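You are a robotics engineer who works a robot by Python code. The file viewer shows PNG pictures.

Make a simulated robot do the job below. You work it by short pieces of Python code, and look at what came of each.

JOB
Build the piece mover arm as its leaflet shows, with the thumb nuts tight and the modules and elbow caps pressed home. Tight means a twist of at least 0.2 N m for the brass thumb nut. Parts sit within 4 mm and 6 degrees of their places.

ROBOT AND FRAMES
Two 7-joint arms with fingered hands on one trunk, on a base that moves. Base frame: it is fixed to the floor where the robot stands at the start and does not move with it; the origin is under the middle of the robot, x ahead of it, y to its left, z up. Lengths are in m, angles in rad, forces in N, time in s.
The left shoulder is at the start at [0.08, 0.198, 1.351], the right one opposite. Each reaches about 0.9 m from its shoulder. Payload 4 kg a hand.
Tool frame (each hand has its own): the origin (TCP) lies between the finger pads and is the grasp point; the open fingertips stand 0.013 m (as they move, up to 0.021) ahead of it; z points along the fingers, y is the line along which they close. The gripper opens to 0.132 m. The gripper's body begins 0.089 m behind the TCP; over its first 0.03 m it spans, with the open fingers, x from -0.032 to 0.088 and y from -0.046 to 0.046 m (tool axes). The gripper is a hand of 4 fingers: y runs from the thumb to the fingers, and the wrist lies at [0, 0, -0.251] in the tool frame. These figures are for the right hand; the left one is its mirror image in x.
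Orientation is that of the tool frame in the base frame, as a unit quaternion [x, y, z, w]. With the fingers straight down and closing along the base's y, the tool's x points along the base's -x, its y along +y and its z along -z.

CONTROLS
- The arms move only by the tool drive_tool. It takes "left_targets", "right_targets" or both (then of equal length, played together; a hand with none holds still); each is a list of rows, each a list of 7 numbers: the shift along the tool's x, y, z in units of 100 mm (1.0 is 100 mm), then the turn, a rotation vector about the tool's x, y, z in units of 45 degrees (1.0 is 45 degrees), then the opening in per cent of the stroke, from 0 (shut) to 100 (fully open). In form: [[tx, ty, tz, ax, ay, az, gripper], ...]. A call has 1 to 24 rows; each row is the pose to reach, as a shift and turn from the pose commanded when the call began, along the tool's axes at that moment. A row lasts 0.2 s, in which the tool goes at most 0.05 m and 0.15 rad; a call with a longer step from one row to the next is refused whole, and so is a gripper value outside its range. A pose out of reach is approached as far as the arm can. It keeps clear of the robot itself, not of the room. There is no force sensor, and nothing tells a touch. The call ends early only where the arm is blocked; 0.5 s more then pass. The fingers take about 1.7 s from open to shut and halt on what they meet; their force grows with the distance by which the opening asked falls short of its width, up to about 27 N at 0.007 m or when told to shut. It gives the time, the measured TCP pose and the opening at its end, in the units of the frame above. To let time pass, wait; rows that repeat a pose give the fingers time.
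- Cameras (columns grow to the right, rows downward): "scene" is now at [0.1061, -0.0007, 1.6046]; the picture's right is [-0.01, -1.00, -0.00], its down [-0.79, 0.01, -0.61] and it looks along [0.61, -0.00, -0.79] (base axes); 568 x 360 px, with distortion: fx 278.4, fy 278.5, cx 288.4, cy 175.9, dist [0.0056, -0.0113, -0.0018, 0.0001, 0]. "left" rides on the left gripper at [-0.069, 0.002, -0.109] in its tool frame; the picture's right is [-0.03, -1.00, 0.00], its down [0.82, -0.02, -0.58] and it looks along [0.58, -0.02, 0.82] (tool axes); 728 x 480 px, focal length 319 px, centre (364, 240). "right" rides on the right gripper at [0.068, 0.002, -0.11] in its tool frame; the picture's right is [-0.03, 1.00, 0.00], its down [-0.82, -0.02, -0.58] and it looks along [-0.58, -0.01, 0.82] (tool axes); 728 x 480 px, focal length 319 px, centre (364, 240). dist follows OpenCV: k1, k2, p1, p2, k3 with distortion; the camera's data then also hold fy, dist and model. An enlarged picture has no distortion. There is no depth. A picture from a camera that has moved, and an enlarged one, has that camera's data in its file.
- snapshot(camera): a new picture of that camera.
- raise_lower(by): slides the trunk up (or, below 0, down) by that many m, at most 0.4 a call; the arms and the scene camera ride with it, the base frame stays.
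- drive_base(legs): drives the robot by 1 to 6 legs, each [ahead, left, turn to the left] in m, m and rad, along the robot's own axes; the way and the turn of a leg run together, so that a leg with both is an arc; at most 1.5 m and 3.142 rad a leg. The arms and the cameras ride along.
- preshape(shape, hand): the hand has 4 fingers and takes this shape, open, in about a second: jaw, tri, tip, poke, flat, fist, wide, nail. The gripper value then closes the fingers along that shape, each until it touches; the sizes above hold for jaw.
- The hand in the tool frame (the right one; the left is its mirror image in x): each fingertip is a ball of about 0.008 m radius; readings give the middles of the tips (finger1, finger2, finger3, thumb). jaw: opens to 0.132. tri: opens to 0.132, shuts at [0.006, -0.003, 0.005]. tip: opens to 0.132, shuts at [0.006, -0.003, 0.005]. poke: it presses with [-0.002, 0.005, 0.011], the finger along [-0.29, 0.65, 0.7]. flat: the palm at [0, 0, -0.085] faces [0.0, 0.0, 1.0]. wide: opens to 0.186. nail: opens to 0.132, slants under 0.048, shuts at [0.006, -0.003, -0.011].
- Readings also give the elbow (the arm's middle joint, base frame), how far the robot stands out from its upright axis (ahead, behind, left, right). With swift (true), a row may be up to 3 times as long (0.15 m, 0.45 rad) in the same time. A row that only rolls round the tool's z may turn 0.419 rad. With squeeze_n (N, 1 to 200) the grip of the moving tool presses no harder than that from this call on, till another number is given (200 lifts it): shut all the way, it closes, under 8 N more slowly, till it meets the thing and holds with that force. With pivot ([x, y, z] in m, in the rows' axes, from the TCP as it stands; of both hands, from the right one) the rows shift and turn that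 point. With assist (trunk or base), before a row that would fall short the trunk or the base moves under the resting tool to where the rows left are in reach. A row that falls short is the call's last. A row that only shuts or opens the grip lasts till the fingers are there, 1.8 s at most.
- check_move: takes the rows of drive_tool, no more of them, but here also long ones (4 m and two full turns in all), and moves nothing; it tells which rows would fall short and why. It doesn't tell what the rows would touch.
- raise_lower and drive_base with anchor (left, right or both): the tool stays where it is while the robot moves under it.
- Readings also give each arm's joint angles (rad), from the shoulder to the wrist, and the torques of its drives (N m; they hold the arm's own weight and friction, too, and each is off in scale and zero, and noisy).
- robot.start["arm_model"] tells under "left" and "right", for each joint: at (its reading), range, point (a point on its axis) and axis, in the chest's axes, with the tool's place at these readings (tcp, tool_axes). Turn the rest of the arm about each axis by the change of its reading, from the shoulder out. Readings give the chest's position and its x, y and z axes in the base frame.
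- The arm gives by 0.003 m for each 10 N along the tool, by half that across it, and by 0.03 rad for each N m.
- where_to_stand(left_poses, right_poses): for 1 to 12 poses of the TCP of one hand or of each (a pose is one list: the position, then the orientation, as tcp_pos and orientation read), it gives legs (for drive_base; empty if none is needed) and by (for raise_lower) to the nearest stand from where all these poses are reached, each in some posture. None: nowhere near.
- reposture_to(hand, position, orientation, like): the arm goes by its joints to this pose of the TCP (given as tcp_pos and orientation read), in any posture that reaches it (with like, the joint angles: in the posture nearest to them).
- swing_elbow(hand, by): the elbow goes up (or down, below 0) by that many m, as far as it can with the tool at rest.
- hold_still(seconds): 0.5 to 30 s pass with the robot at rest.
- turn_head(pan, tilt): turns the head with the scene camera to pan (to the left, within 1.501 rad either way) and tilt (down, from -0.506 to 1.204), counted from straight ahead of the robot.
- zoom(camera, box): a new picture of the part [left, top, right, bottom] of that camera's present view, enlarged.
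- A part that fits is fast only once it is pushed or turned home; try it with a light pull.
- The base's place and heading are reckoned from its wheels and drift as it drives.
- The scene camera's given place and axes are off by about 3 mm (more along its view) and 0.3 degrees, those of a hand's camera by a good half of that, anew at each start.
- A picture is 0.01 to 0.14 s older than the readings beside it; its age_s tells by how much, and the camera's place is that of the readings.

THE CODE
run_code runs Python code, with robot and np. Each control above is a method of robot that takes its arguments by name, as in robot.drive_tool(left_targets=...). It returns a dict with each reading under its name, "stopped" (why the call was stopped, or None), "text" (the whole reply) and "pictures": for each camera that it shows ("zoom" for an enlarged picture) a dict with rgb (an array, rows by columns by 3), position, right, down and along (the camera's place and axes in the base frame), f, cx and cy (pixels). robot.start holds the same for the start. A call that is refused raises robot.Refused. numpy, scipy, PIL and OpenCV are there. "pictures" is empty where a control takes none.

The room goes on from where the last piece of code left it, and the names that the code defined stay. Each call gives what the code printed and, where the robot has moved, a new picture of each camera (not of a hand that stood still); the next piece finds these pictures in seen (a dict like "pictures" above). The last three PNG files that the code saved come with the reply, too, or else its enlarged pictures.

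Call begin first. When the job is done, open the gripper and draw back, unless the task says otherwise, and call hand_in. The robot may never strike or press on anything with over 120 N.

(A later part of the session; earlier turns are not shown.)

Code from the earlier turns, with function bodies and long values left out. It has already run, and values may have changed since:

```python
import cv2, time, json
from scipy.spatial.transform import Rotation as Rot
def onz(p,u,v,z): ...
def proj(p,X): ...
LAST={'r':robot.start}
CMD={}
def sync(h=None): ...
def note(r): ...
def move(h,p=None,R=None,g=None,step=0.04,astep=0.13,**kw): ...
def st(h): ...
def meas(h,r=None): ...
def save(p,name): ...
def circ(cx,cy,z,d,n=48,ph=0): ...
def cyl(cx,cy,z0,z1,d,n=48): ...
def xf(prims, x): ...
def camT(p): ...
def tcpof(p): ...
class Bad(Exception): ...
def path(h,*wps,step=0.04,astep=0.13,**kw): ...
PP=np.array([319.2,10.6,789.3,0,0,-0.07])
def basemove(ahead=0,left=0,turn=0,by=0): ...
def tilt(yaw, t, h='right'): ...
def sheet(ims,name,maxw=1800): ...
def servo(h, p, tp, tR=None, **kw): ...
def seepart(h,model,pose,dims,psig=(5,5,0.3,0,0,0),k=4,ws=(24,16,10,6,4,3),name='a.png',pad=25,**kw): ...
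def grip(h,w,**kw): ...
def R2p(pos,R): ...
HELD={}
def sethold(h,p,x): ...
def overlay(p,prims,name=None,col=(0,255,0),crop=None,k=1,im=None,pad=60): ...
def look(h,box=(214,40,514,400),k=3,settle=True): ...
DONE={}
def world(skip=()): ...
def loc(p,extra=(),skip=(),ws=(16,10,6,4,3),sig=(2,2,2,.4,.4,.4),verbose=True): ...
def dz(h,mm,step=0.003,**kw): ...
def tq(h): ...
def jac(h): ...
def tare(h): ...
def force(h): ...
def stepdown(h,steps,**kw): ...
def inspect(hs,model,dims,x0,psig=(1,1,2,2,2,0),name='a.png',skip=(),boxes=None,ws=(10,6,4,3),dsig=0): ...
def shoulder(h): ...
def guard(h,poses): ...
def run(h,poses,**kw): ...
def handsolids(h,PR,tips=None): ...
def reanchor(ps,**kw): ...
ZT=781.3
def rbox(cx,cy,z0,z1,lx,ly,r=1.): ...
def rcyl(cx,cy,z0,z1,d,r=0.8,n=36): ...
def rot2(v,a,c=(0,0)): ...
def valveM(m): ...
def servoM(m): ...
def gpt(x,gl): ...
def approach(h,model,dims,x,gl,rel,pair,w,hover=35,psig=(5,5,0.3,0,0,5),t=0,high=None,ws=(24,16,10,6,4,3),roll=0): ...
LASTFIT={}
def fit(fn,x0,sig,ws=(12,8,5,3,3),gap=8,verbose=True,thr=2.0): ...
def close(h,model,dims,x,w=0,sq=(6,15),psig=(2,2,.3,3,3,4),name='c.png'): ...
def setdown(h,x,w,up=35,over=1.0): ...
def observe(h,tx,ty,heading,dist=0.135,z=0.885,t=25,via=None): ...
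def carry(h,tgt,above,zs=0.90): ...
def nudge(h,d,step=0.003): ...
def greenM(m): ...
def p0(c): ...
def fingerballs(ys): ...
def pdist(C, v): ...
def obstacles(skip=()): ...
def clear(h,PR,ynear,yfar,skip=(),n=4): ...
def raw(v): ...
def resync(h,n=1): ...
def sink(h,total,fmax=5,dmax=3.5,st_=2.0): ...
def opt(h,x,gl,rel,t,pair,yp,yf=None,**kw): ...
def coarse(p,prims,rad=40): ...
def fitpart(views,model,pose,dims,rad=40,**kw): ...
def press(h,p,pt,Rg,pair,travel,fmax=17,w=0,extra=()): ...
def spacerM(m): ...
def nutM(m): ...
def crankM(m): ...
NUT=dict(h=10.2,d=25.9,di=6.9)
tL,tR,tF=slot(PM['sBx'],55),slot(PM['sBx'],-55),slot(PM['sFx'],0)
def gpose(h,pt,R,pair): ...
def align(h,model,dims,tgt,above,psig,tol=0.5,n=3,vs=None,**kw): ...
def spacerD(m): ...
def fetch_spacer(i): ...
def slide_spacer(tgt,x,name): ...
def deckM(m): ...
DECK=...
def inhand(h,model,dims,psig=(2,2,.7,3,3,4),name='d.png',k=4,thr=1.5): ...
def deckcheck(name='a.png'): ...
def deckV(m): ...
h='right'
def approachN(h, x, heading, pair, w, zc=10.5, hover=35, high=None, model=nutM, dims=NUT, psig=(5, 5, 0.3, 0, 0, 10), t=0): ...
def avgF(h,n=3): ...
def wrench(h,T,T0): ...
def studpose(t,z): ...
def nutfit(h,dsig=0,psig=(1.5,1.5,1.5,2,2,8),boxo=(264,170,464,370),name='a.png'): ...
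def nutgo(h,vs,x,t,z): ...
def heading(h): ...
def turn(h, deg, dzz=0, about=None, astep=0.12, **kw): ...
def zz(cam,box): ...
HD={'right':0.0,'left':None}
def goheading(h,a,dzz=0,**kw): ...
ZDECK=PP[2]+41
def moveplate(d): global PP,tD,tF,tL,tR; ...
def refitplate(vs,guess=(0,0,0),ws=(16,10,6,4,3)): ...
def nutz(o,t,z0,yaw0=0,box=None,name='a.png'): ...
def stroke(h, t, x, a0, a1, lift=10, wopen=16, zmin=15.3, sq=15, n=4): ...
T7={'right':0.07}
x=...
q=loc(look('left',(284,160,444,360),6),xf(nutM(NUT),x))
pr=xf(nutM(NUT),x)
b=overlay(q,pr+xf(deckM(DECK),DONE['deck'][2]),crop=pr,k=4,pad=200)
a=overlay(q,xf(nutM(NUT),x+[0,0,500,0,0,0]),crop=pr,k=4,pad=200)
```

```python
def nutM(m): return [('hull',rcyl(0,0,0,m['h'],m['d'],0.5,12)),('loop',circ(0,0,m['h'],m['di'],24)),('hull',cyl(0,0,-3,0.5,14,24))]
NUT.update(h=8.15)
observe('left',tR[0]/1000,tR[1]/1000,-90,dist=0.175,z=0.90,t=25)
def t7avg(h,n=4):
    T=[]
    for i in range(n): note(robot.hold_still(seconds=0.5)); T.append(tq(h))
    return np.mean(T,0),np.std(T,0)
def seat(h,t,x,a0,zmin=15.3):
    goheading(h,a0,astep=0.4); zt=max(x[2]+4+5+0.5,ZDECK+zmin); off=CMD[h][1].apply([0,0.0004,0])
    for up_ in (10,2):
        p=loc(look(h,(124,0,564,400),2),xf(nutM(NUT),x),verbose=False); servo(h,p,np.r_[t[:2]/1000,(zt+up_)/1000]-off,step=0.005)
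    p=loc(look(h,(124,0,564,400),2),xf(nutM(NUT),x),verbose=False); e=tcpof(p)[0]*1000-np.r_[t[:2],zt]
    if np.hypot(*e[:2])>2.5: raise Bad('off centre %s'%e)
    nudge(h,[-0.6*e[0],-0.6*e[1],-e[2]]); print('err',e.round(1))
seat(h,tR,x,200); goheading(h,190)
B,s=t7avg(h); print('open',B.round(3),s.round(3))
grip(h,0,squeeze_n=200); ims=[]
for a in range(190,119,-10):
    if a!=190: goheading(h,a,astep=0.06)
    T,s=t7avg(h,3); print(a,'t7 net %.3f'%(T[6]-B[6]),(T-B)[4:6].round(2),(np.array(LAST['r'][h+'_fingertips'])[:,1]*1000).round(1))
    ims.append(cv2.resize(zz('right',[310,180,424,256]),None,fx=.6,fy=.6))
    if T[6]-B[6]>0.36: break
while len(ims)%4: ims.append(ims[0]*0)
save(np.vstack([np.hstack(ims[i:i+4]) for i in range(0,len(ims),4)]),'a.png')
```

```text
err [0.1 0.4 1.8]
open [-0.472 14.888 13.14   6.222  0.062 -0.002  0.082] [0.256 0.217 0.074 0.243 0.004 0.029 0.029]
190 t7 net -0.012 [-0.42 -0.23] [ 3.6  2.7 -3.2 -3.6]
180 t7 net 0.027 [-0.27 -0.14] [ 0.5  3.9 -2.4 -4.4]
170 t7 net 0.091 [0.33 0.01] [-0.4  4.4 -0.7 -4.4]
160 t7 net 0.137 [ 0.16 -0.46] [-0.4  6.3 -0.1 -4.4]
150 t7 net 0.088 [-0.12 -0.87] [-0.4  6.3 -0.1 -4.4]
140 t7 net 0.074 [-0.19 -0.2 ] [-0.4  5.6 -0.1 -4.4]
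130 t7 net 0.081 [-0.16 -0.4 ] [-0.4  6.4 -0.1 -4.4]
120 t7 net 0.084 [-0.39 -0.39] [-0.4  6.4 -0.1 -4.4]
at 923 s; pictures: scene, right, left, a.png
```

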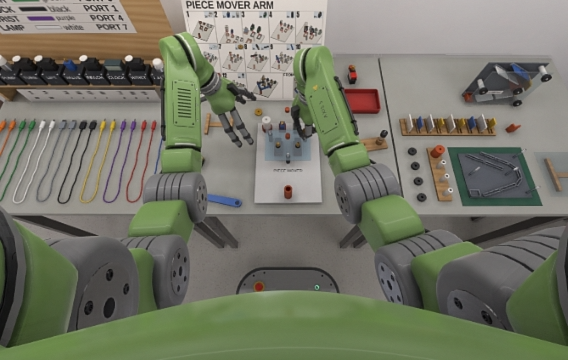

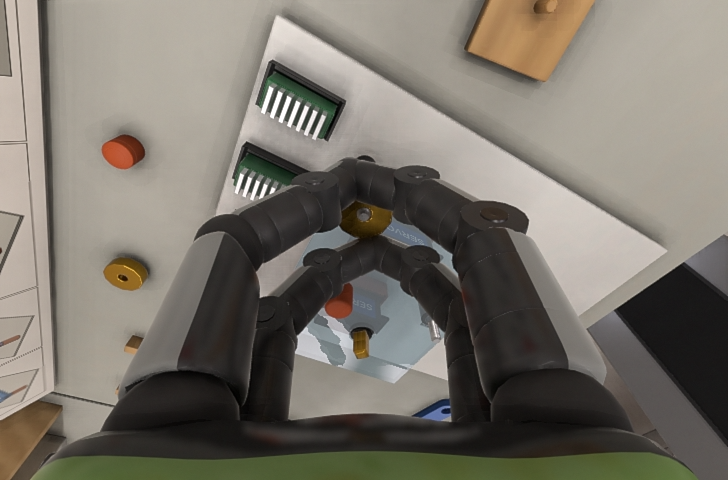

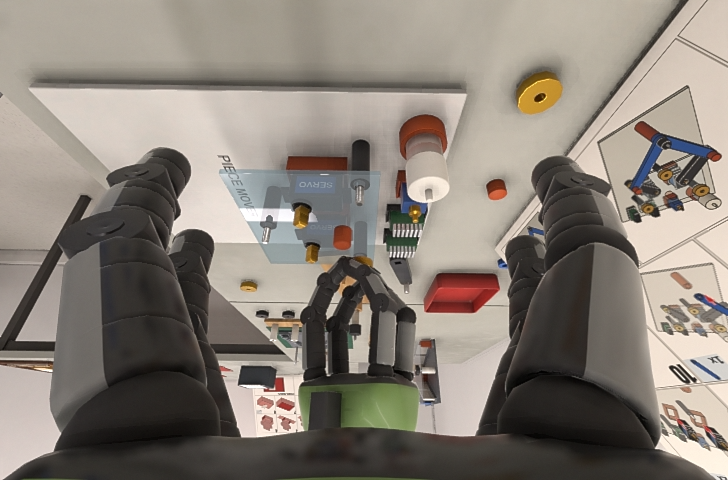

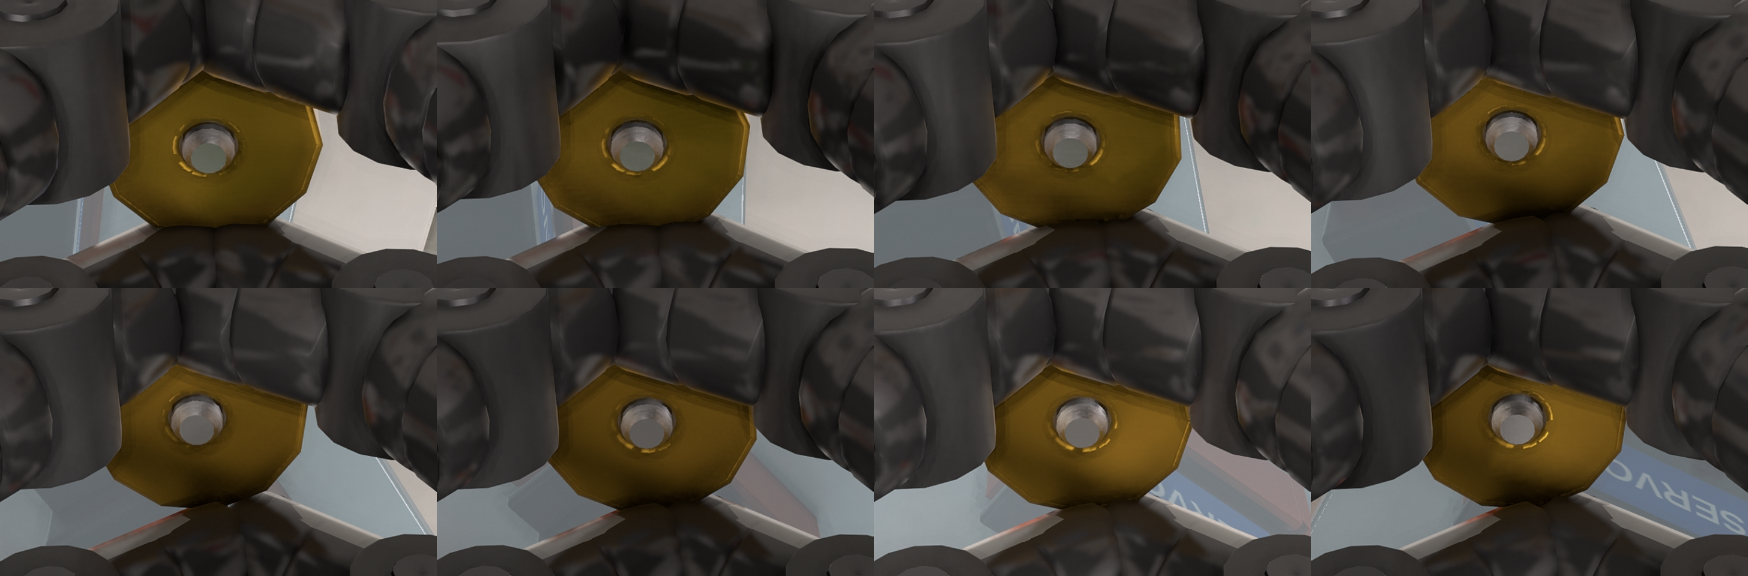

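```python
grip(h,16,squeeze_n=200); dz(h,22,step=0.006); grip(h,36)
goheading(h,25,astep=0.3)
for a in (40,25,0,-30,-60,-85):
    Rg=tilt(a,0,h); print(a,clear(h,(gpose(h,np.r_[tR[:2]/1000,(ZDECK+10)/1000],Rg,'near'),Rg),17,4,skip=('deckplate','sR','svRp','spR'),n=2),clear(h,(gpose(h,np.r_[tR[:2]/1000,(ZDECK+10)/1000],Rg,'near'),Rg),26,26,skip=('deckplate','sR','svRp','spR'),n=2))
def seat2(h,t,x,zc=10.0,pair='near'):
    Rg=CMD[h][1]; G=lambda u: gpose(h,np.r_[t[:2]/1000,(ZDECK+zc+u)/1000],Rg,pair)
    for up_ in (20,8,2):
        p=loc(look(h,(124,0,564,400),2),xf(nutM(NUT),x),verbose=False); P,R=tcpof(p)
        tgt=gpose(h,np.r_[t[:2]/1000,(ZDECK+zc+up_)/1000],R,pair); servo(h,p,tgt,step=0.006)
    p=loc(look(h,(124,0,564,400),2),xf(nutM(NUT),x),verbose=False); P,R=tcpof(p); e=(P-gpose(h,np.r_[t[:2]/1000,(ZDECK+zc)/1000],R,pair))*1000
    if np.hypot(*e[:2])>2.5: raise Bad('off centre %s'%e)
    nudge(h,[-0.7*e[0],-0.7*e[1],-e[2]]); print('err',e.round(1))
x=nutz('left',tR,44,name='b.png')
seat2(h,tR,x)
B,s=t7avg(h); print('open',B.round(3),s.round(3))
for w,s in ((18,6),(0,14)): print(grip(h,w,squeeze_n=s),LAST['r']['right_fingertips'])
T,s=t7avg(h,3); print((T-B).round(2))
save(look(h,(284,100,444,260),5),'a.png'); save(look('left',(320,230,400,300),8,settle=False),'c.png')
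```

```text
40 {'G1': 14.4, 'deck': 16.0} {'deck': 4.4, 'G1': 15.8}
25 {'deck': 11.4, 'G1': 14.4} {'deck': 5.5, 'G2': 14.3}
0 {'deck': 12.9, 'G2': 15.1} {'deck': 7.7, 'G1': 14.3}
-30 {'G2': 14.4, 'G1': 16.2} {'G1': 15.9, 'G2': 16.0}
-60 {'G1': 16.1, 'G2': 16.2} {'G2': 14.3, 'G1': 16.1}
-85 {'G1': 16.1, 'G2': 16.3} {'G1': 16.0, 'G2': 16.2}
nut z 43.95 yaw 10.2 inl 0.88 plate inl 0.78 shift px [2. 1.]
err [-0.2 -0.   1.8]
open [-0.395 15.965 12.31   6.45   0.035  0.045  0.04 ] [0.203 0.228 0.234 0.044 0.021 0.011 0.036]
0.0193 [[0.0183, 0.0191, 0.0048], [-0.0176, 0.0111, 0.0031], [-0.0178, -0.0084, 0.0022], [0.0179, -0.0184, 0.0045]]
0.017 [[0.0188, 0.0175, 0.0051], [-0.0185, 0.0068, 0.001], [-0.0177, -0.0041, 0.0007], [0.0193, -0.0178, 0.0051]]
[-0.66  1.28  0.79  0.23  0.35 -0.15 -0.01]
at 944 s; pictures: scene, right, b.png, a.png, c.png
```

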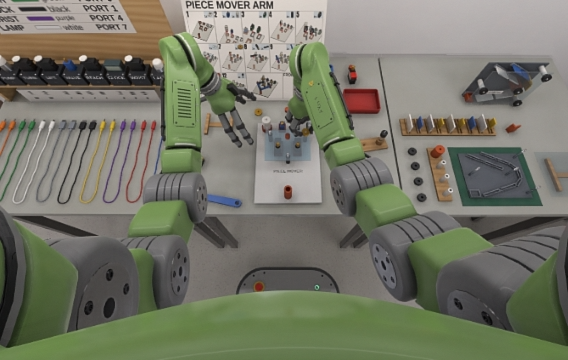

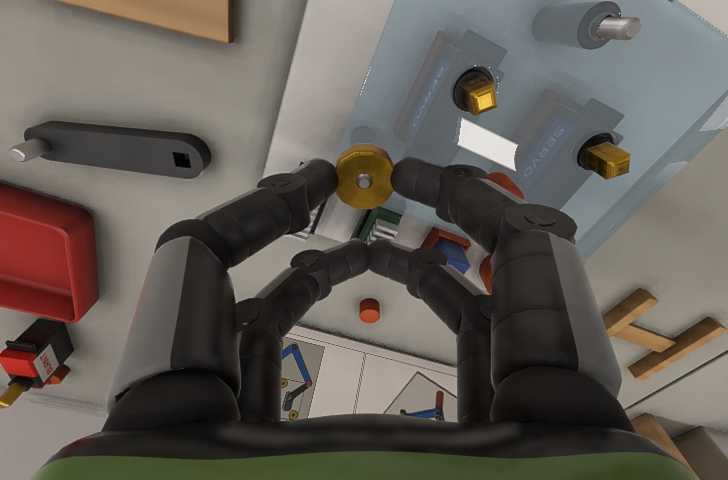

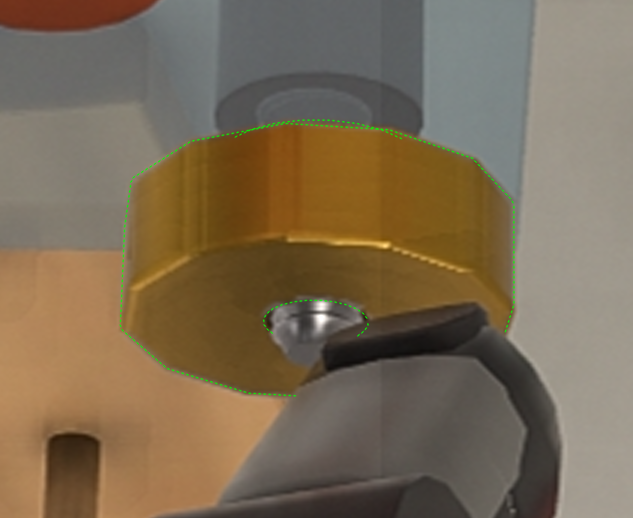

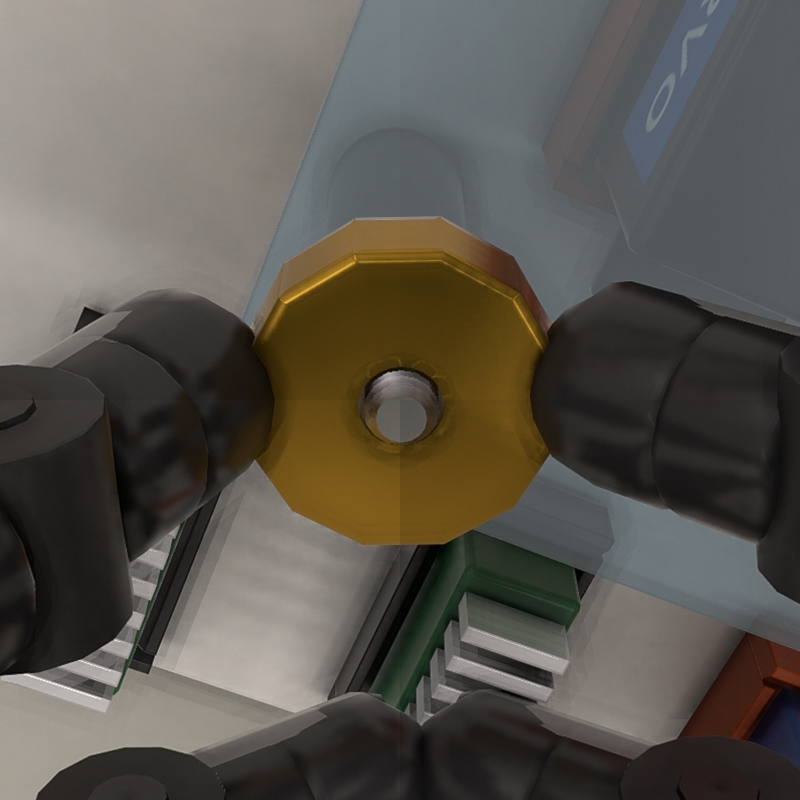

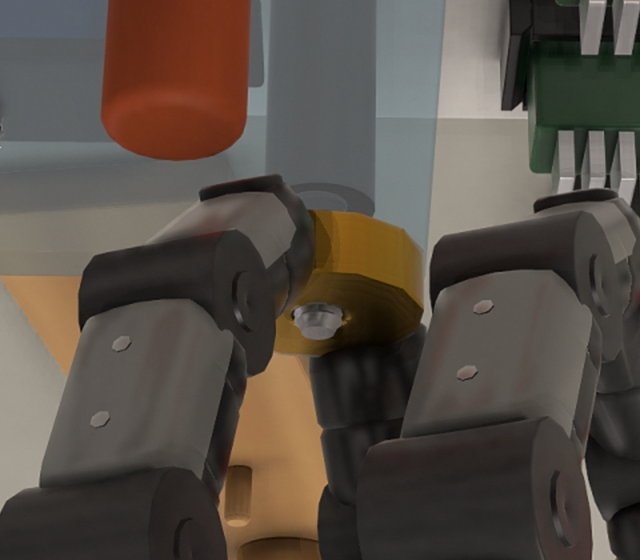

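```python
def twist(h,T,B,t):
    J=jac(h); w=1/np.array([.3,.3,.3,.2,.06,.06,.025]); r=np.r_[t[:2]/1000,(ZDECK+10)/1000]-CMD[h][0]
    # unknowns: force at the nut (3) and moment about the vertical; small tilting moments allowed
    A=np.zeros((6,6)); A[:3,:3]=np.eye(3); A[3:,:3]=np.array([[0,-r[2],r[1]],[r[2],0,-r[0]],[-r[1],r[0],0]]); A[3:,3:]=np.eye(3)
    M=np.vstack([(J.T@A)*w[:,None],[0,0,0,1/.1,0,0],[0,0,0,0,1/.1,0]]); s=np.linalg.lstsq(M,np.r_[-(T-B)*w,0,0],rcond=None)[0]; return s[:3],s[5]
def nutyaw(h,x,name=None):
    pr=xf(nutM(NUT),x); q0=look(h,(164,0,564,330),3,settle=False); q=loc(q0,pr,verbose=False); best_=None; li=LASTFIT['inl']
    dy=np.degrees((tcpof(q)[1]*CMD[h][1].inv()).as_rotvec())[2]
    for d_ in (0,10,20):
        y,_=fitpart([q],nutM,np.r_[x[:3],0,0,d_],NUT,psig=(.3,.3,.3,.3,.3,6),dsig=0,csig=(0,0),ws=(6,4,3),name=None,rad=0,verbose=False)
        if best_ is None or LASTFIT['inl']>best_[0]: best_=(LASTFIT['inl'],y)
    im=overlay(q,xf(nutM(NUT),best_[1]),crop=True,k=1,pad=60)
    return best_[1][5]%30,best_[0],dy,li,im
ims=[]; y=nutyaw(h,x); print('start yaw %.1f inl %.2f hand-plate %.2f %.2f'%y[:4]); ims.append(y[4])
for i in range(7):
    goheading(h,HD[h]-8,about=tR[:2]/1000,astep=0.05); T,s=t7avg(h,3); F,M=twist(h,T,B,tR); y=nutyaw(h,x); ims.append(y[4])
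    print('head %.0f t7net %.3f M %.3f'%(HD[h],T[6]-B[6],M),F.round(1),'nut yaw %.1f inl %.2f hand-plate %.2f %.2f'%y[:4],(np.array(LAST['r'][h+'_fingertips'])[[0,3]]*1000).round(1).tolist())
    if M>0.36 or abs(y[2])>2.5 or np.hypot(*F[:2])>5: break
sheet(ims,'a.png')
```

```text
start yaw 9.3 inl 0.91 hand-plate 0.31 0.64
head 17 t7net 0.077 M 0.071 [-0.5 -0.4  0.1] nut yaw 9.6 inl 0.87 hand-plate 0.45 0.66 [[18.8, 17.5, 5.1], [18.3, -17.1, 4.5]]
head 9 t7net 0.170 M 0.151 [-0.2 -1.   0.4] nut yaw 8.7 inl 0.87 hand-plate 0.54 0.66 [[18.8, 17.5, 5.1], [18.3, -17.1, 4.5]]
head 1 t7net 0.237 M 0.221 [ 0.5 -0.8 -0.1] nut yaw 8.9 inl 0.84 hand-plate 0.74 0.62 [[18.8, 17.5, 5.1], [18.8, -17.5, 5.0]]
head -7 t7net 0.133 M 0.121 [-5.3  0.2  1.3] nut yaw 10.6 inl 0.81 hand-plate 0.35 0.58 [[18.8, 17.5, 5.1], [19.0, -15.9, 4.9]]
at 955 s; pictures: scene, right, a.png
```

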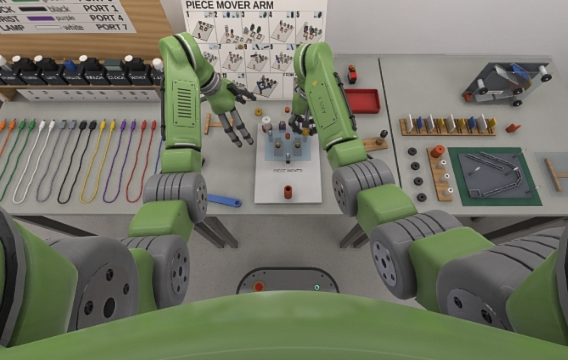

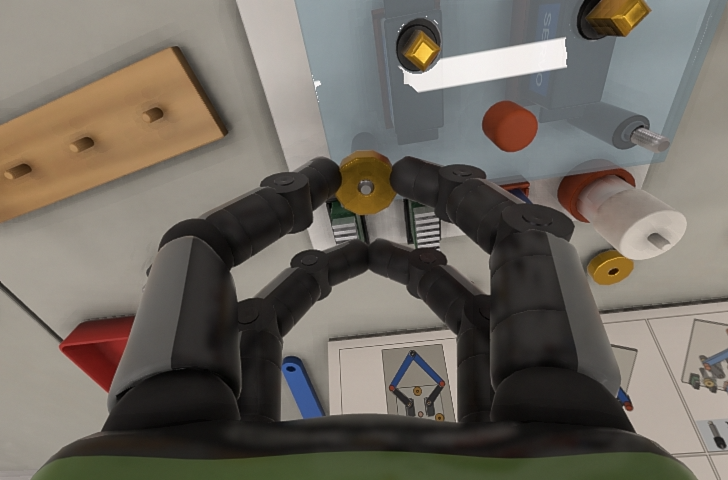

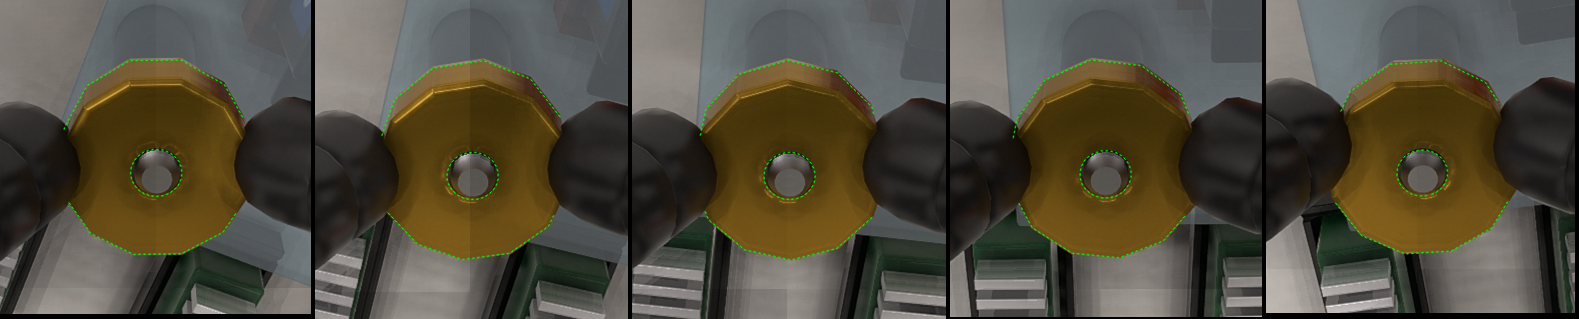

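```python
grip(h,36,squeeze_n=200); dz(h,20,step=0.006); goheading(h,35,about=tR[:2]/1000,astep=0.13)
def replate(hs=('left','right'),boxes={'left':(0,20,520,330),'right':(124,0,604,330)},thr=0.8):
    vs=[look(k,boxes[k],2,settle=(i==0)) for i,k in enumerate(hs)]; d=refitplate(vs); print('plate moved',d.round(2),'inl %.2f'%LASTFIT['inl'])
    if (np.hypot(*d[:2])>thr or abs(d[2])>0.3) and LASTFIT['inl']>0.55: return moveplate(d)
    return lambda x:x
x=replate()(x)
def tighten(h,t,x,n=6,da=8,Mmax=0.36,zc=9.5,sq=200,pair='near',w=0):
    seat2(h,t,x,zc,pair); B,s=t7avg(h,4)
    grip(h,18,squeeze_n=6); print(grip(h,w,squeeze_n=sq),LAST['r'][h+'_fingertips'])
    ims=[]; y=nutyaw(h,x); print('start yaw %.1f inl %.2f hand-plate %.2f %.2f'%y[:4]); ims.append(y[4]); Mp=0
    for i in range(n):
        goheading(h,HD[h]-da,about=t[:2]/1000,astep=0.05); T,s=t7avg(h,3); F,M=twist(h,T,B,t); y=nutyaw(h,x); ims.append(y[4])
        print('head %.0f t7net %.3f M %.3f'%(HD[h],T[6]-B[6],M),F.round(1),'nut yaw %.1f inl %.2f hand-plate %.2f %.2f'%y[:4],(np.array(LAST['r'][h+'_fingertips'])[[0,3]]*1000).round(1).tolist())
        if M>Mmax or abs(y[2])>2.5 or np.hypot(*F[:2])>5 or M<Mp-0.07: break
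        Mp=max(M,Mp)
    sheet(ims,'a.png')
tighten(h,tR,x)
```

```text
fit: n 2565 inl 0.79 med 0.45 | pose [311.3   15.36   0.     0.     0.    -0.08] sd [0.47 0.47 0.   0.   0.   0.1 ] 
plate moved [ 0.12 -0.15 -0.08] inl 0.79
err [0.4 0.4 2.5]
0.0169 [[0.018, 0.0179, 0.0056], [-0.0175, 0.0046, -0.0008], [-0.0174, -0.0049, 0.0005], [0.0173, -0.0159, 0.0055]]
start yaw 9.3 inl 0.96 hand-plate 0.69 0.59
head 27 t7net 0.330 M 0.277 [ 0.4 -2.8 -2.4] nut yaw 3.5 inl 0.91 hand-plate 0.85 0.64 [[18.0, 17.9, 5.6], [17.1, -16.3, 4.6]]
head 19 t7net 0.300 M 0.252 [ 1.5 -2.1 -3.2] nut yaw 24.3 inl 0.86 hand-plate 0.67 0.66 [[18.0, 17.9, 5.6], [17.1, -16.3, 4.6]]
head 11 t7net 0.110 M 0.074 [-5.5 -2.5 -0.9] nut yaw 25.2 inl 0.89 hand-plate 0.38 0.63 [[18.2, 16.7, 5.3], [18.8, -15.9, 5.0]]
at 980 s; pictures: scene, right, a.png
```

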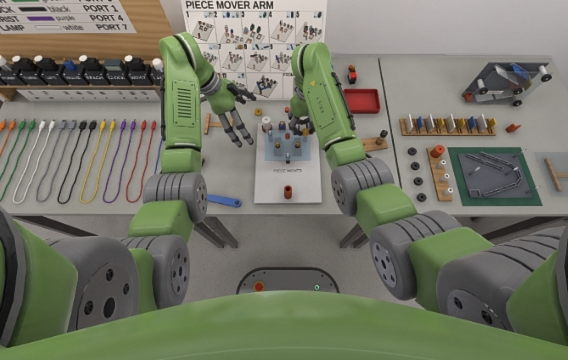

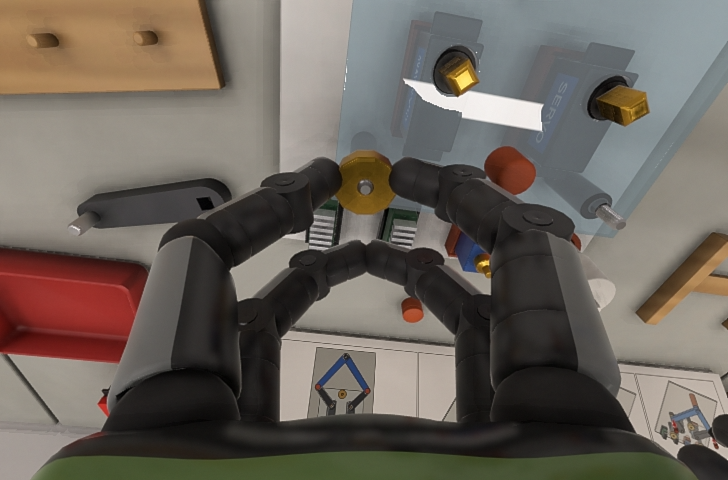

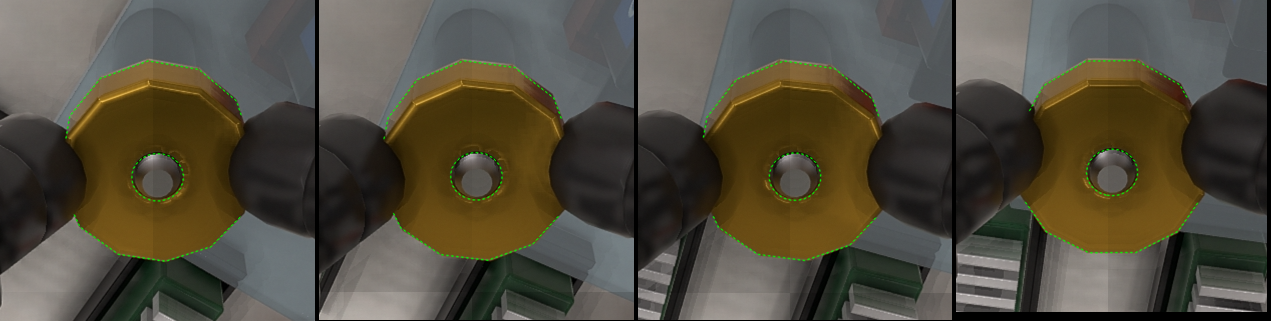

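```python
def recentre(h,t,x,zc,pair='near',gain=0.8):
    p=loc(look(h,(124,0,564,400),2),xf(nutM(NUT),x),verbose=False); P,R=tcpof(p); e=(P-gpose(h,np.r_[t[:2]/1000,(ZDECK+zc)/1000],R,pair))*1000
    if np.hypot(*e[:2])>3.5 or LASTFIT['inl']<0.5: raise Bad('off centre %s %.2f'%(e,LASTFIT['inl']))
    if np.linalg.norm(e)>0.5: nudge(h,-gain*e)
    return e
def ratchet(h,t,x,a0,da=12,n=5,Mmax=0.33,zc=9.5,pair='near',wopen=32):
    ims=[]; out=[]
    for i in range(n):
        grip(h,wopen,squeeze_n=200); goheading(h,a0+2,about=t[:2]/1000,astep=0.1); goheading(h,a0,about=t[:2]/1000)
        e=recentre(h,t,x,zc,pair); B,s=t7avg(h,3); y0=nutyaw(h,x)
        grip(h,20,squeeze_n=6); grip(h,0,squeeze_n=200); L=[]
        for k in range(2):
            goheading(h,HD[h]-da/2,about=t[:2]/1000,astep=0.05); T,s=t7avg(h,3); F,M=twist(h,T,B,t); y=nutyaw(h,x); dn=(y0[0]-y[0]+8)%30-8
            L.append((M,dn)); print('%d: e'%i,e.round(1),'t7net %.3f M %.3f'%(T[6]-B[6],M),F.round(1),'nut turned %.1f (yaw %.1f inl %.2f) wrist lag %.2f'%(dn,y[0],y[1],y[2]-y0[2]))
            if np.hypot(*F[:2])>5: break
        ims.append(y[4]); out.append(L)
        if max(m for m,_ in L)>Mmax or (i>0 and L[-1][1]<2 and out[-2][-1][1]<2): break
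    grip(h,wopen,squeeze_n=200); sheet(ims,'a.png'); return out
grip(h,32,squeeze_n=200)
out=ratchet(h,tR,x,30,n=4)
```

```text
0: e [0.2 0.3 0.5] t7net 0.147 M 0.146 [-0.2 -0.1 -1. ] nut turned 2.1 (yaw 22.9 inl 0.91) wrist lag 0.25
0: e [0.2 0.3 0.5] t7net 0.277 M 0.272 [-0.1 -0.3 -0.5] nut turned 3.0 (yaw 22.0 inl 0.88) wrist lag 0.42
1: e [0.  0.5 0.1] t7net 0.193 M 0.177 [-0.  -0.9 -0.5] nut turned 1.0 (yaw 22.4 inl 0.85) wrist lag 0.40
1: e [0.  0.5 0.1] t7net 0.287 M 0.275 [-0.  -0.6 -0.8] nut turned 2.4 (yaw 21.0 inl 0.87) wrist lag 0.65
2: e [-0.1  0.3 -0.2] t7net 0.053 M 0.114 [-1.2  2.9 -0. ] nut turned -0.4 (yaw 21.7 inl 0.91) wrist lag -0.04
2: e [-0.1  0.3 -0.2] t7net 0.223 M 0.277 [-0.5  2.8 -0.2] nut turned 0.5 (yaw 20.9 inl 0.86) wrist lag 0.28
3: e [-0.1 -0.7 -0.6] t7net 0.180 M 0.130 [ 0.  -2.7 -0.9] nut turned 2.3 (yaw 21.3 inl 0.89) wrist lag 0.56
3: e [-0.1 -0.7 -0.6] t7net 0.327 M 0.280 [-0.9 -2.7 -0.5] nut turned 3.0 (yaw 20.6 inl 0.87) wrist lag 0.69
at 1046 s; pictures: scene, right, a.png
```

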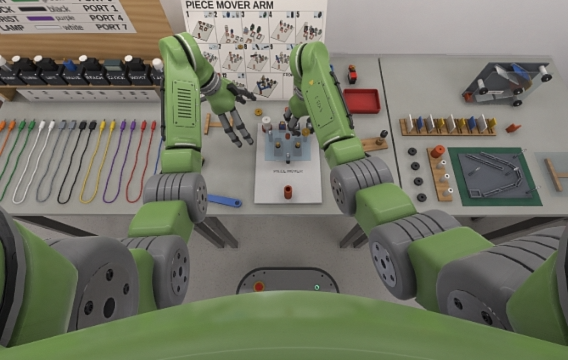

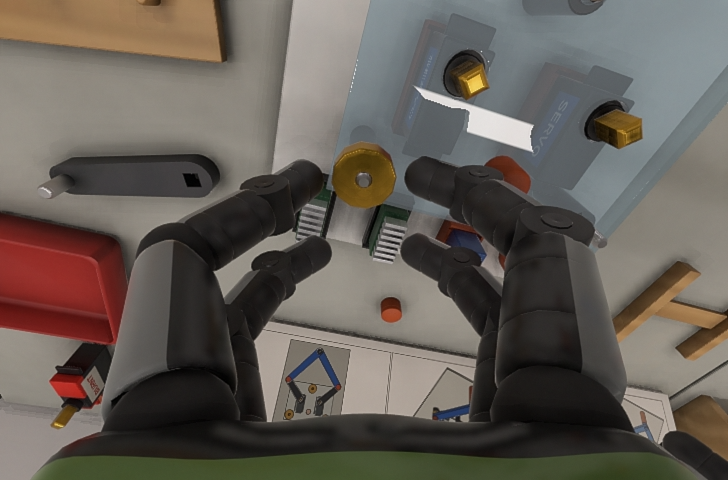

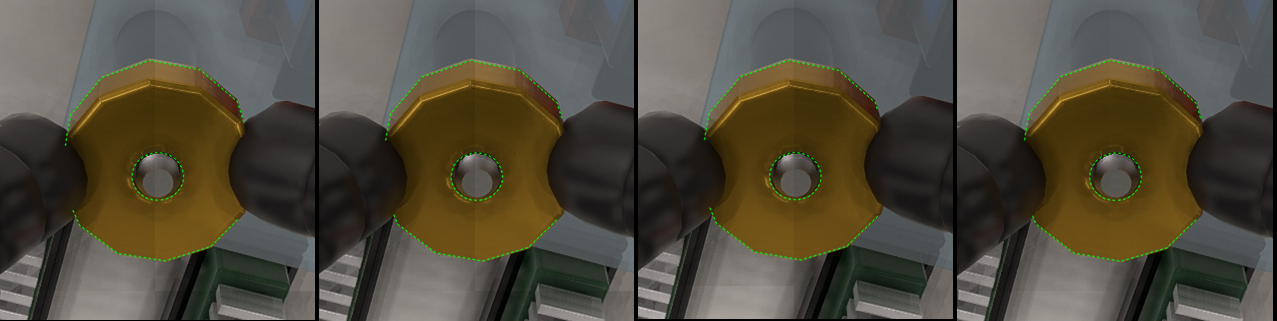

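```python
out=ratchet(h,tR,x,33,da=18,n=1)
dz(h,25,step=0.008)
x=replate()(x); x=nutz('left',tR,44,name='b.png'); DONE['nR']=(nutM,NUT,x.copy())
```

```text
0: e [ 0.5  0.5 -0.1] t7net 0.187 M 0.179 [ 2.4  0.4 -0.5] nut turned 0.4 (yaw 21.2 inl 0.92) wrist lag 0.28
0: e [ 0.5  0.5 -0.1] t7net 0.317 M 0.321 [ 0.2  0.3 -0.7] nut turned 3.7 (yaw 18.0 inl 0.86) wrist lag 0.78
fit: n 2701 inl 0.79 med 0.48 | pose [311.82  15.42   0.     0.     0.    -0.12] sd [0.47 0.47 0.   0.   0.   0.1 ] 
plate moved [ 0.64 -0.09 -0.12] inl 0.79
nut z 43.92 yaw 18.5 inl 0.88 plate inl 0.81 shift px [ 2. -0.]
at 1065 s; pictures: scene, right, a.png, b.png
```

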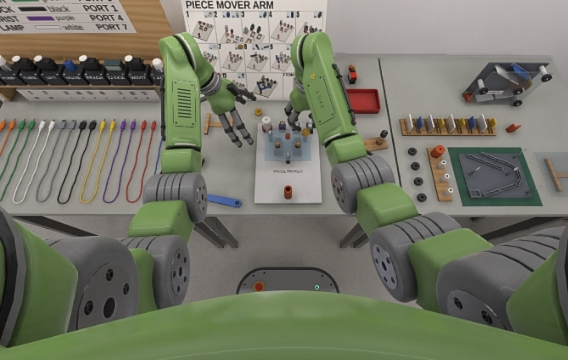

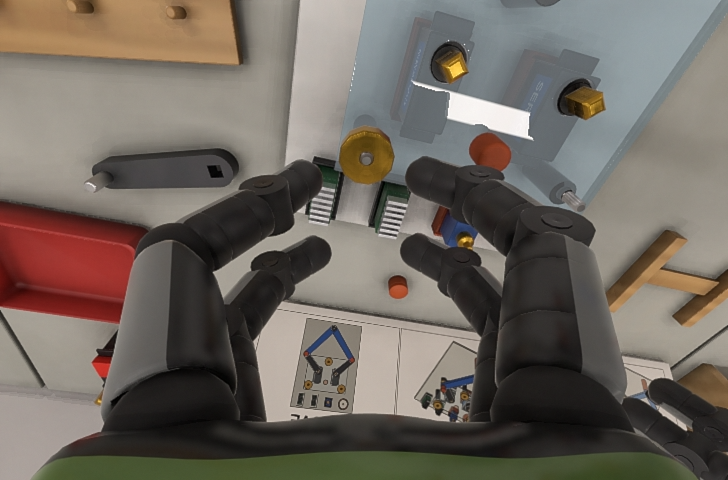

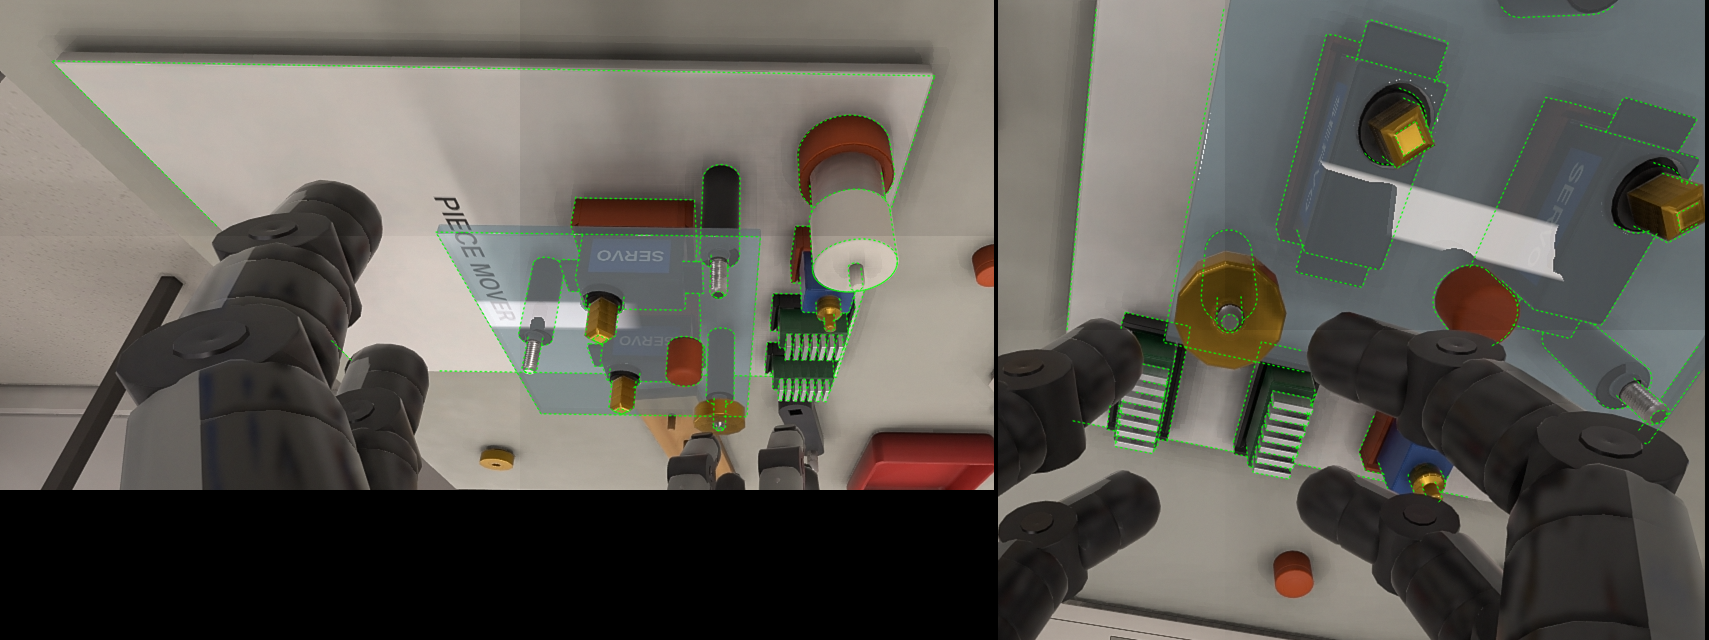

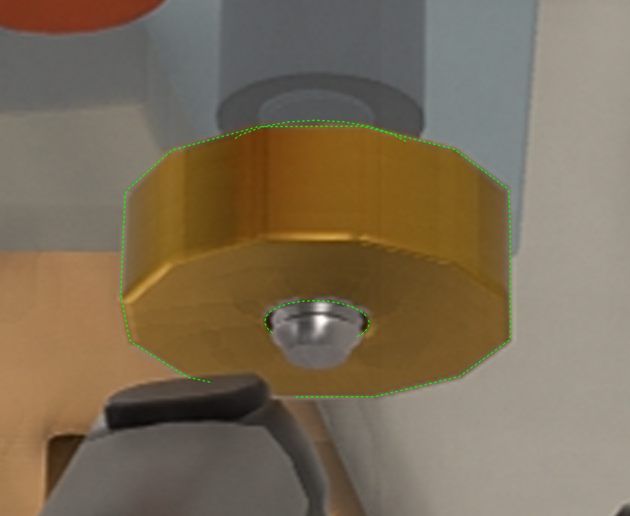

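```python
dz('right',45,step=0.015); dz('left',15,step=0.015)
basemove(ahead=-0.05)
ps=[look('left',(0,20,560,360),2),look('right',(124,0,604,330),2,settle=False)]
qs=reanchor(ps); sync(); sheet([overlay(q,world()) for q in qs],'a.png'); st('right')
```

```text
base in T [-0.3709  0.0063  0.    ] 0.5260101162339215 chest z 1.3271
fit: n 891 inl 0.86 med 0.38 |   cam left corr [ 1.03  0.42  0.17  0.08 -0.04 -0.18] sd [0.36 0.27 0.16 0.06 0.06 0.04]
fit: n 698 inl 0.78 med 0.42 |   cam right corr [-0.15  0.58  0.87  0.06  0.12 -0.04] sd [0.34 0.38 0.17 0.09 0.08 0.05]
shift [[ 0.9337 -0.2398  0.1178]
 [ 0.7996  0.3144 -0.4602]] [[0.0771 0.1759 0.0565]
 [0.0547 0.0776 0.1007]]
right t 1069.6 pos [ 0.2124 -0.038   0.9145] err mm [0. 0. 0.] rot err deg [0. 0. 0.] w 0.0337 q [-0.288, 0.401, 0.527, 0.981, 2.19, 2.457, 0.649]
at 1070 s; pictures: scene, right, left, a.png
```

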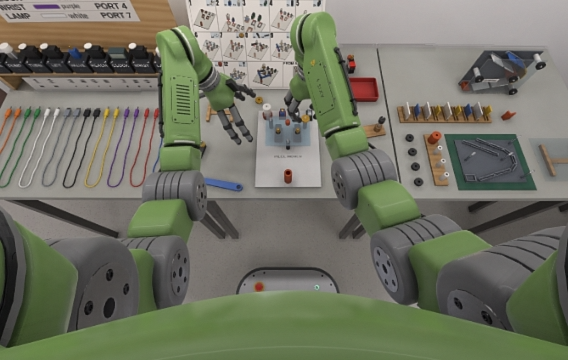

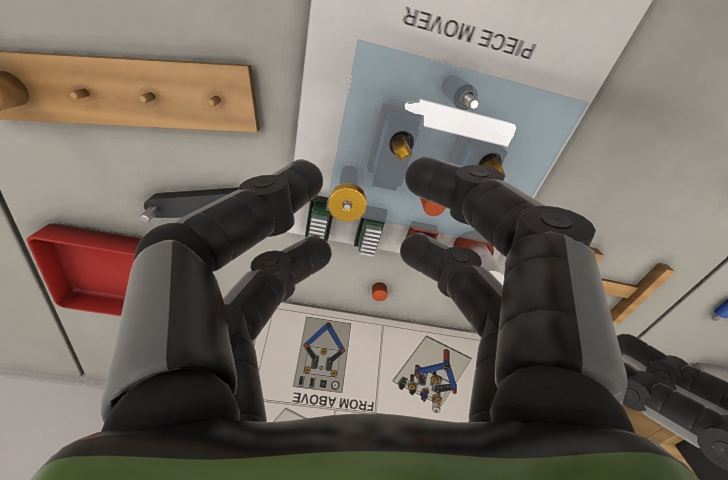

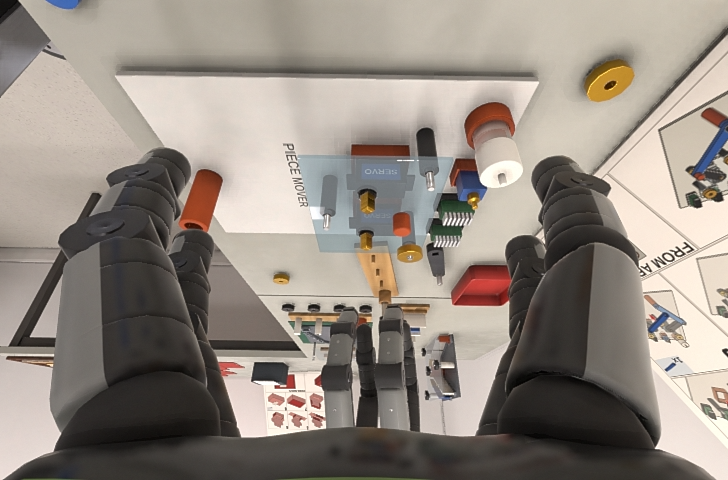

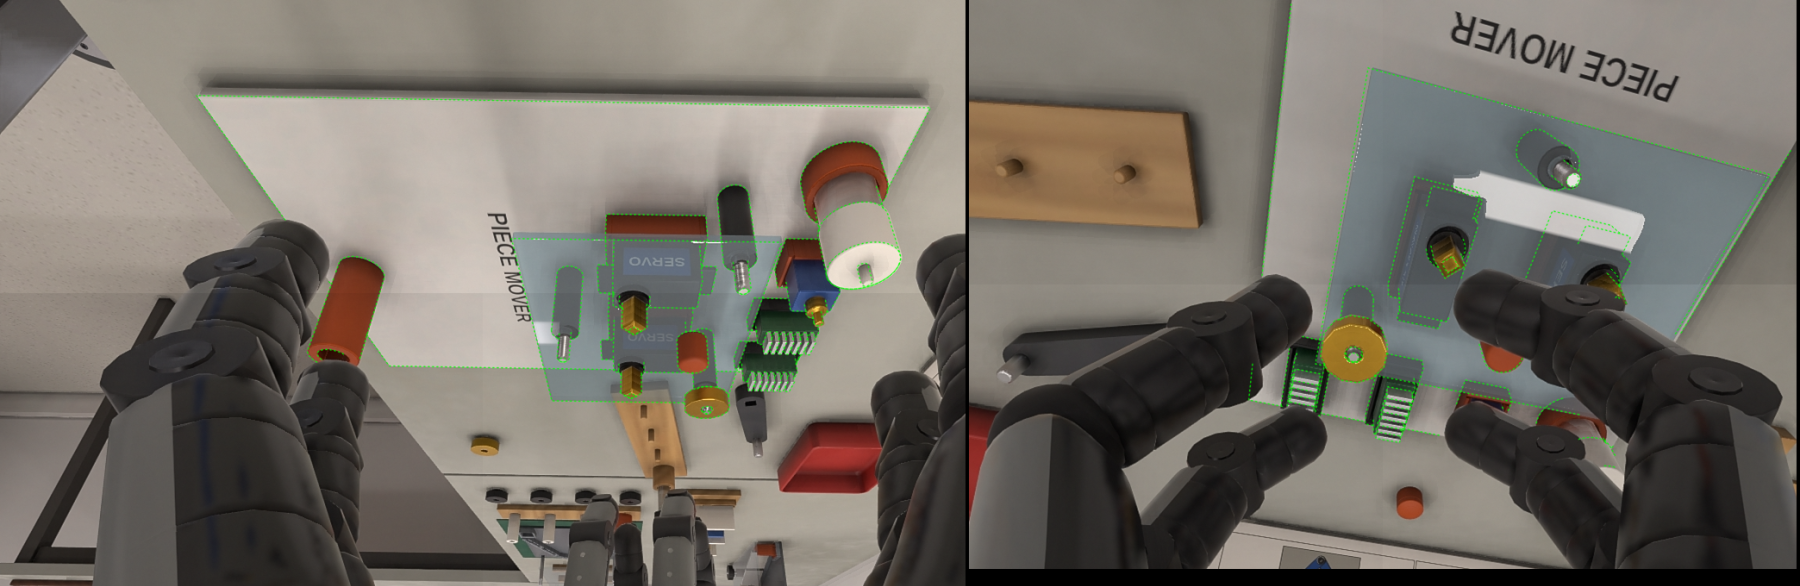

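```python
n2=onz(qs[0],*((np.array([485,446])*1800/1800*(qs[0]['rgb'].shape[1]+qs[1]['rgb'].shape[1]+8)/1800)),(ZT+8)/1000)*1000; print(n2)
path(h,([0.20,-0.06,0.92],None,None),([0.078,-0.235,0.92],tilt(90,0,h),None)); HD[h]=90
move(h,[0.076,-0.235,0.87],step=0.02)
p,n2=seepart(h,nutM,np.r_[72,-235,ZT+3,0,0,10],NUT,psig=(8,8,.3,0,0,12),pad=45); print(LASTFIT['inl'])
```

```text
[  71.5345 -230.0035  789.3   ]
coarse [-1.3 -1.7  0. ] [0.78] fit: n 135 inl 0.76 med 0.53 | pose [  70.78 -236.67  784.25    0.      0.      0.39] sd [0.06 0.11 0.28 0.   0.   1.3 ] 
0.7555555555555555
at 1074 s; pictures: scene, right, a.png
```

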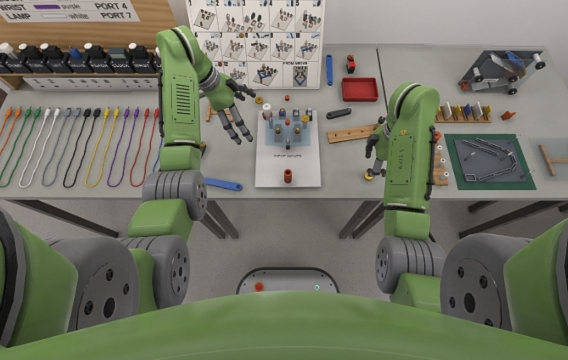

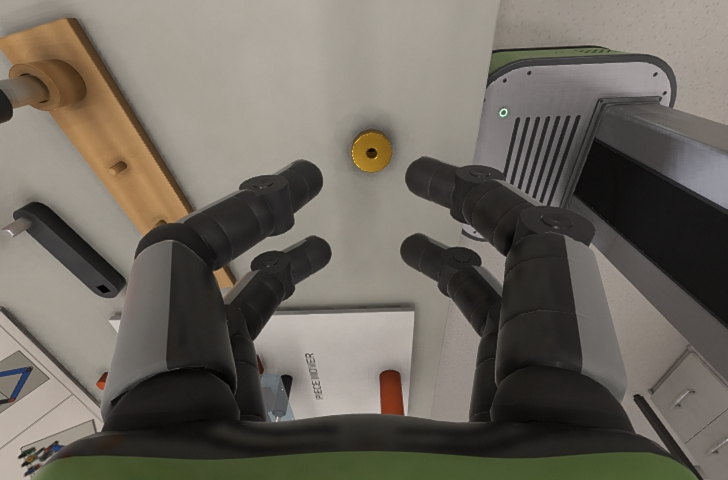

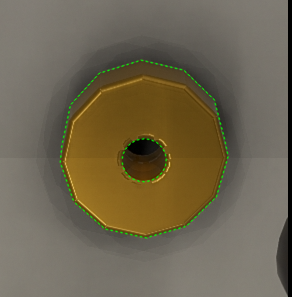

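```python
def picknut(h,n,heading):
    n=approachN(h,n,heading,'all',36,zc=6.3,psig=(5,5,0.4,0,0,10)); HD[h]=heading
    for w,s in ((14,5),(0,5),(0,13)): grip(h,w,squeeze_n=s)
    print(LAST['r'][h+'_fingertips'])
    dz(h,5,step=0.002); p=look(h,(284,130,444,280),5)
    x0=R2p(CMD[h][0]+[0,0,-0.0108],Rot.from_euler('z',n[5],degrees=True))
    x,_=fitpart([p],nutM,x0,NUT,psig=(2,2,.5,1,1,10),dsig=0,csig=(0,0),ws=(14,10,6,4,3),name='d.png',k=1); sethold(h,p,x)
    if LASTFIT['inl']<0.5 or np.hypot(*HELD[h][0][:2])>0.003: raise Bad('nut not in hand')
    dz(h,30,step=0.01)
def bringnut(h,t,heading,zs=0.90):
    Rg=tilt(heading,0,h); P=np.r_[t[:2]/1000,0]-Rg.apply(HELD[h][0]); P[2]+=(PP[2]+54.2+11)/1000; c=CMD[h][0]
    path(h,([c[0],c[1],zs],None,None),([P[0],P[1],zs],Rg,None),step=0.03); HD[h]=heading; move(h,P,step=0.01)
picknut(h,n2,90)
observe('left',tF[0]/1000,tF[1]/1000,-90,dist=0.185,z=0.90,t=25)
bringnut(h,tF,180)
vs,x,d=nutfit(h,psig=(1.5,1.5,1.5,1,1,8)); print(x[:2]-tF[:2],x[2]-PP[2])
nutgo(h,vs,x,tF,59.5)
vs,x,d=nutfit(h,psig=(1.5,1.5,1.5,1,1,8)); print(x[:2]-tF[:2],x[2]-PP[2])
```

```text
coarse [0.  0.1 0. ] [0.92] fit: n 157 inl 0.79 med 0.49 | pose [  70.79 -236.71  784.29    0.      0.     -0.45] sd [0.05 0.13 0.28 0.   0.   0.98] 
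coarse [-0.3 -0.2  0. ] [0.91] fit: n 183 inl 0.73 med 0.48 | pose [  70.57 -236.93  784.      0.      0.     -0.46] sd [0.04 0.13 0.22 0.   0.   0.84] 
rest [-0.35 -0.13 -2.92]
[[0.0179, 0.0055, 0.0063], [-0.0192, 0.0053, 0.0049], [-0.0175, -0.0069, 0.0051], [0.0189, -0.0041, 0.0048]]
coarse [-0.7 -1.2  0. ] [0.64] fit: n 146 inl 0.73 med 0.32 | pose [  71.   -237.99  789.41    0.37    0.11   -5.14] sd [0.05 0.26 0.33 0.56 0.46 0.82] 
in hand mm [ 1.0834  0.1371 10.8332] axis [ 0.0069  0.0007 -1.    ]
fit: n 1006 inl 0.64 med 0.50 |   cam right corr [-1.45  1.19  0.36 -0.06  0.08 -0.05] sd [0.11 0.11 0.06 0.04 0.03 0.03]
fit: n 964 inl 0.87 med 0.39 |   cam left corr [-0.86  0.99 -0.21  0.01 -0.   -0.08] sd [0.22 0.17 0.19 0.03 0.04 0.03]
fit: n 146 inl 0.57 med 0.64 | pose [162.7   16.01 853.28  -0.52   0.36  84.82] sd [0.14 0.12 0.11 0.83 0.81 2.39] 
in hand mm [ 0.307  -0.8823 12.7221] axis [ 0.0067 -0.0076 -0.9999]
[-2.9698  2.7417] 63.983108306615804
fit: n 1055 inl 0.66 med 0.49 |   cam right corr [-2.03  1.21  0.25  0.    0.09 -0.07] sd [0.1  0.1  0.05 0.03 0.03 0.03]
fit: n 944 inl 0.86 med 0.38 |   cam left corr [-0.89  1.04 -0.18  0.02  0.   -0.08] sd [0.22 0.17 0.2  0.03 0.04 0.03]
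fit: n 148 inl 0.59 med 1.01 | pose [165.57  13.5  848.01  -0.8    0.4   83.11] sd [0.14 0.12 0.1  0.81 0.82 2.06] 
in hand mm [-0.0133 -0.7263 13.2347] axis [ 0.0077 -0.0125 -0.9999]
[-0.1035  0.2321] 58.71005819272409
at 1098 s; pictures: scene, right, left, b.png, d.png, a.png
```

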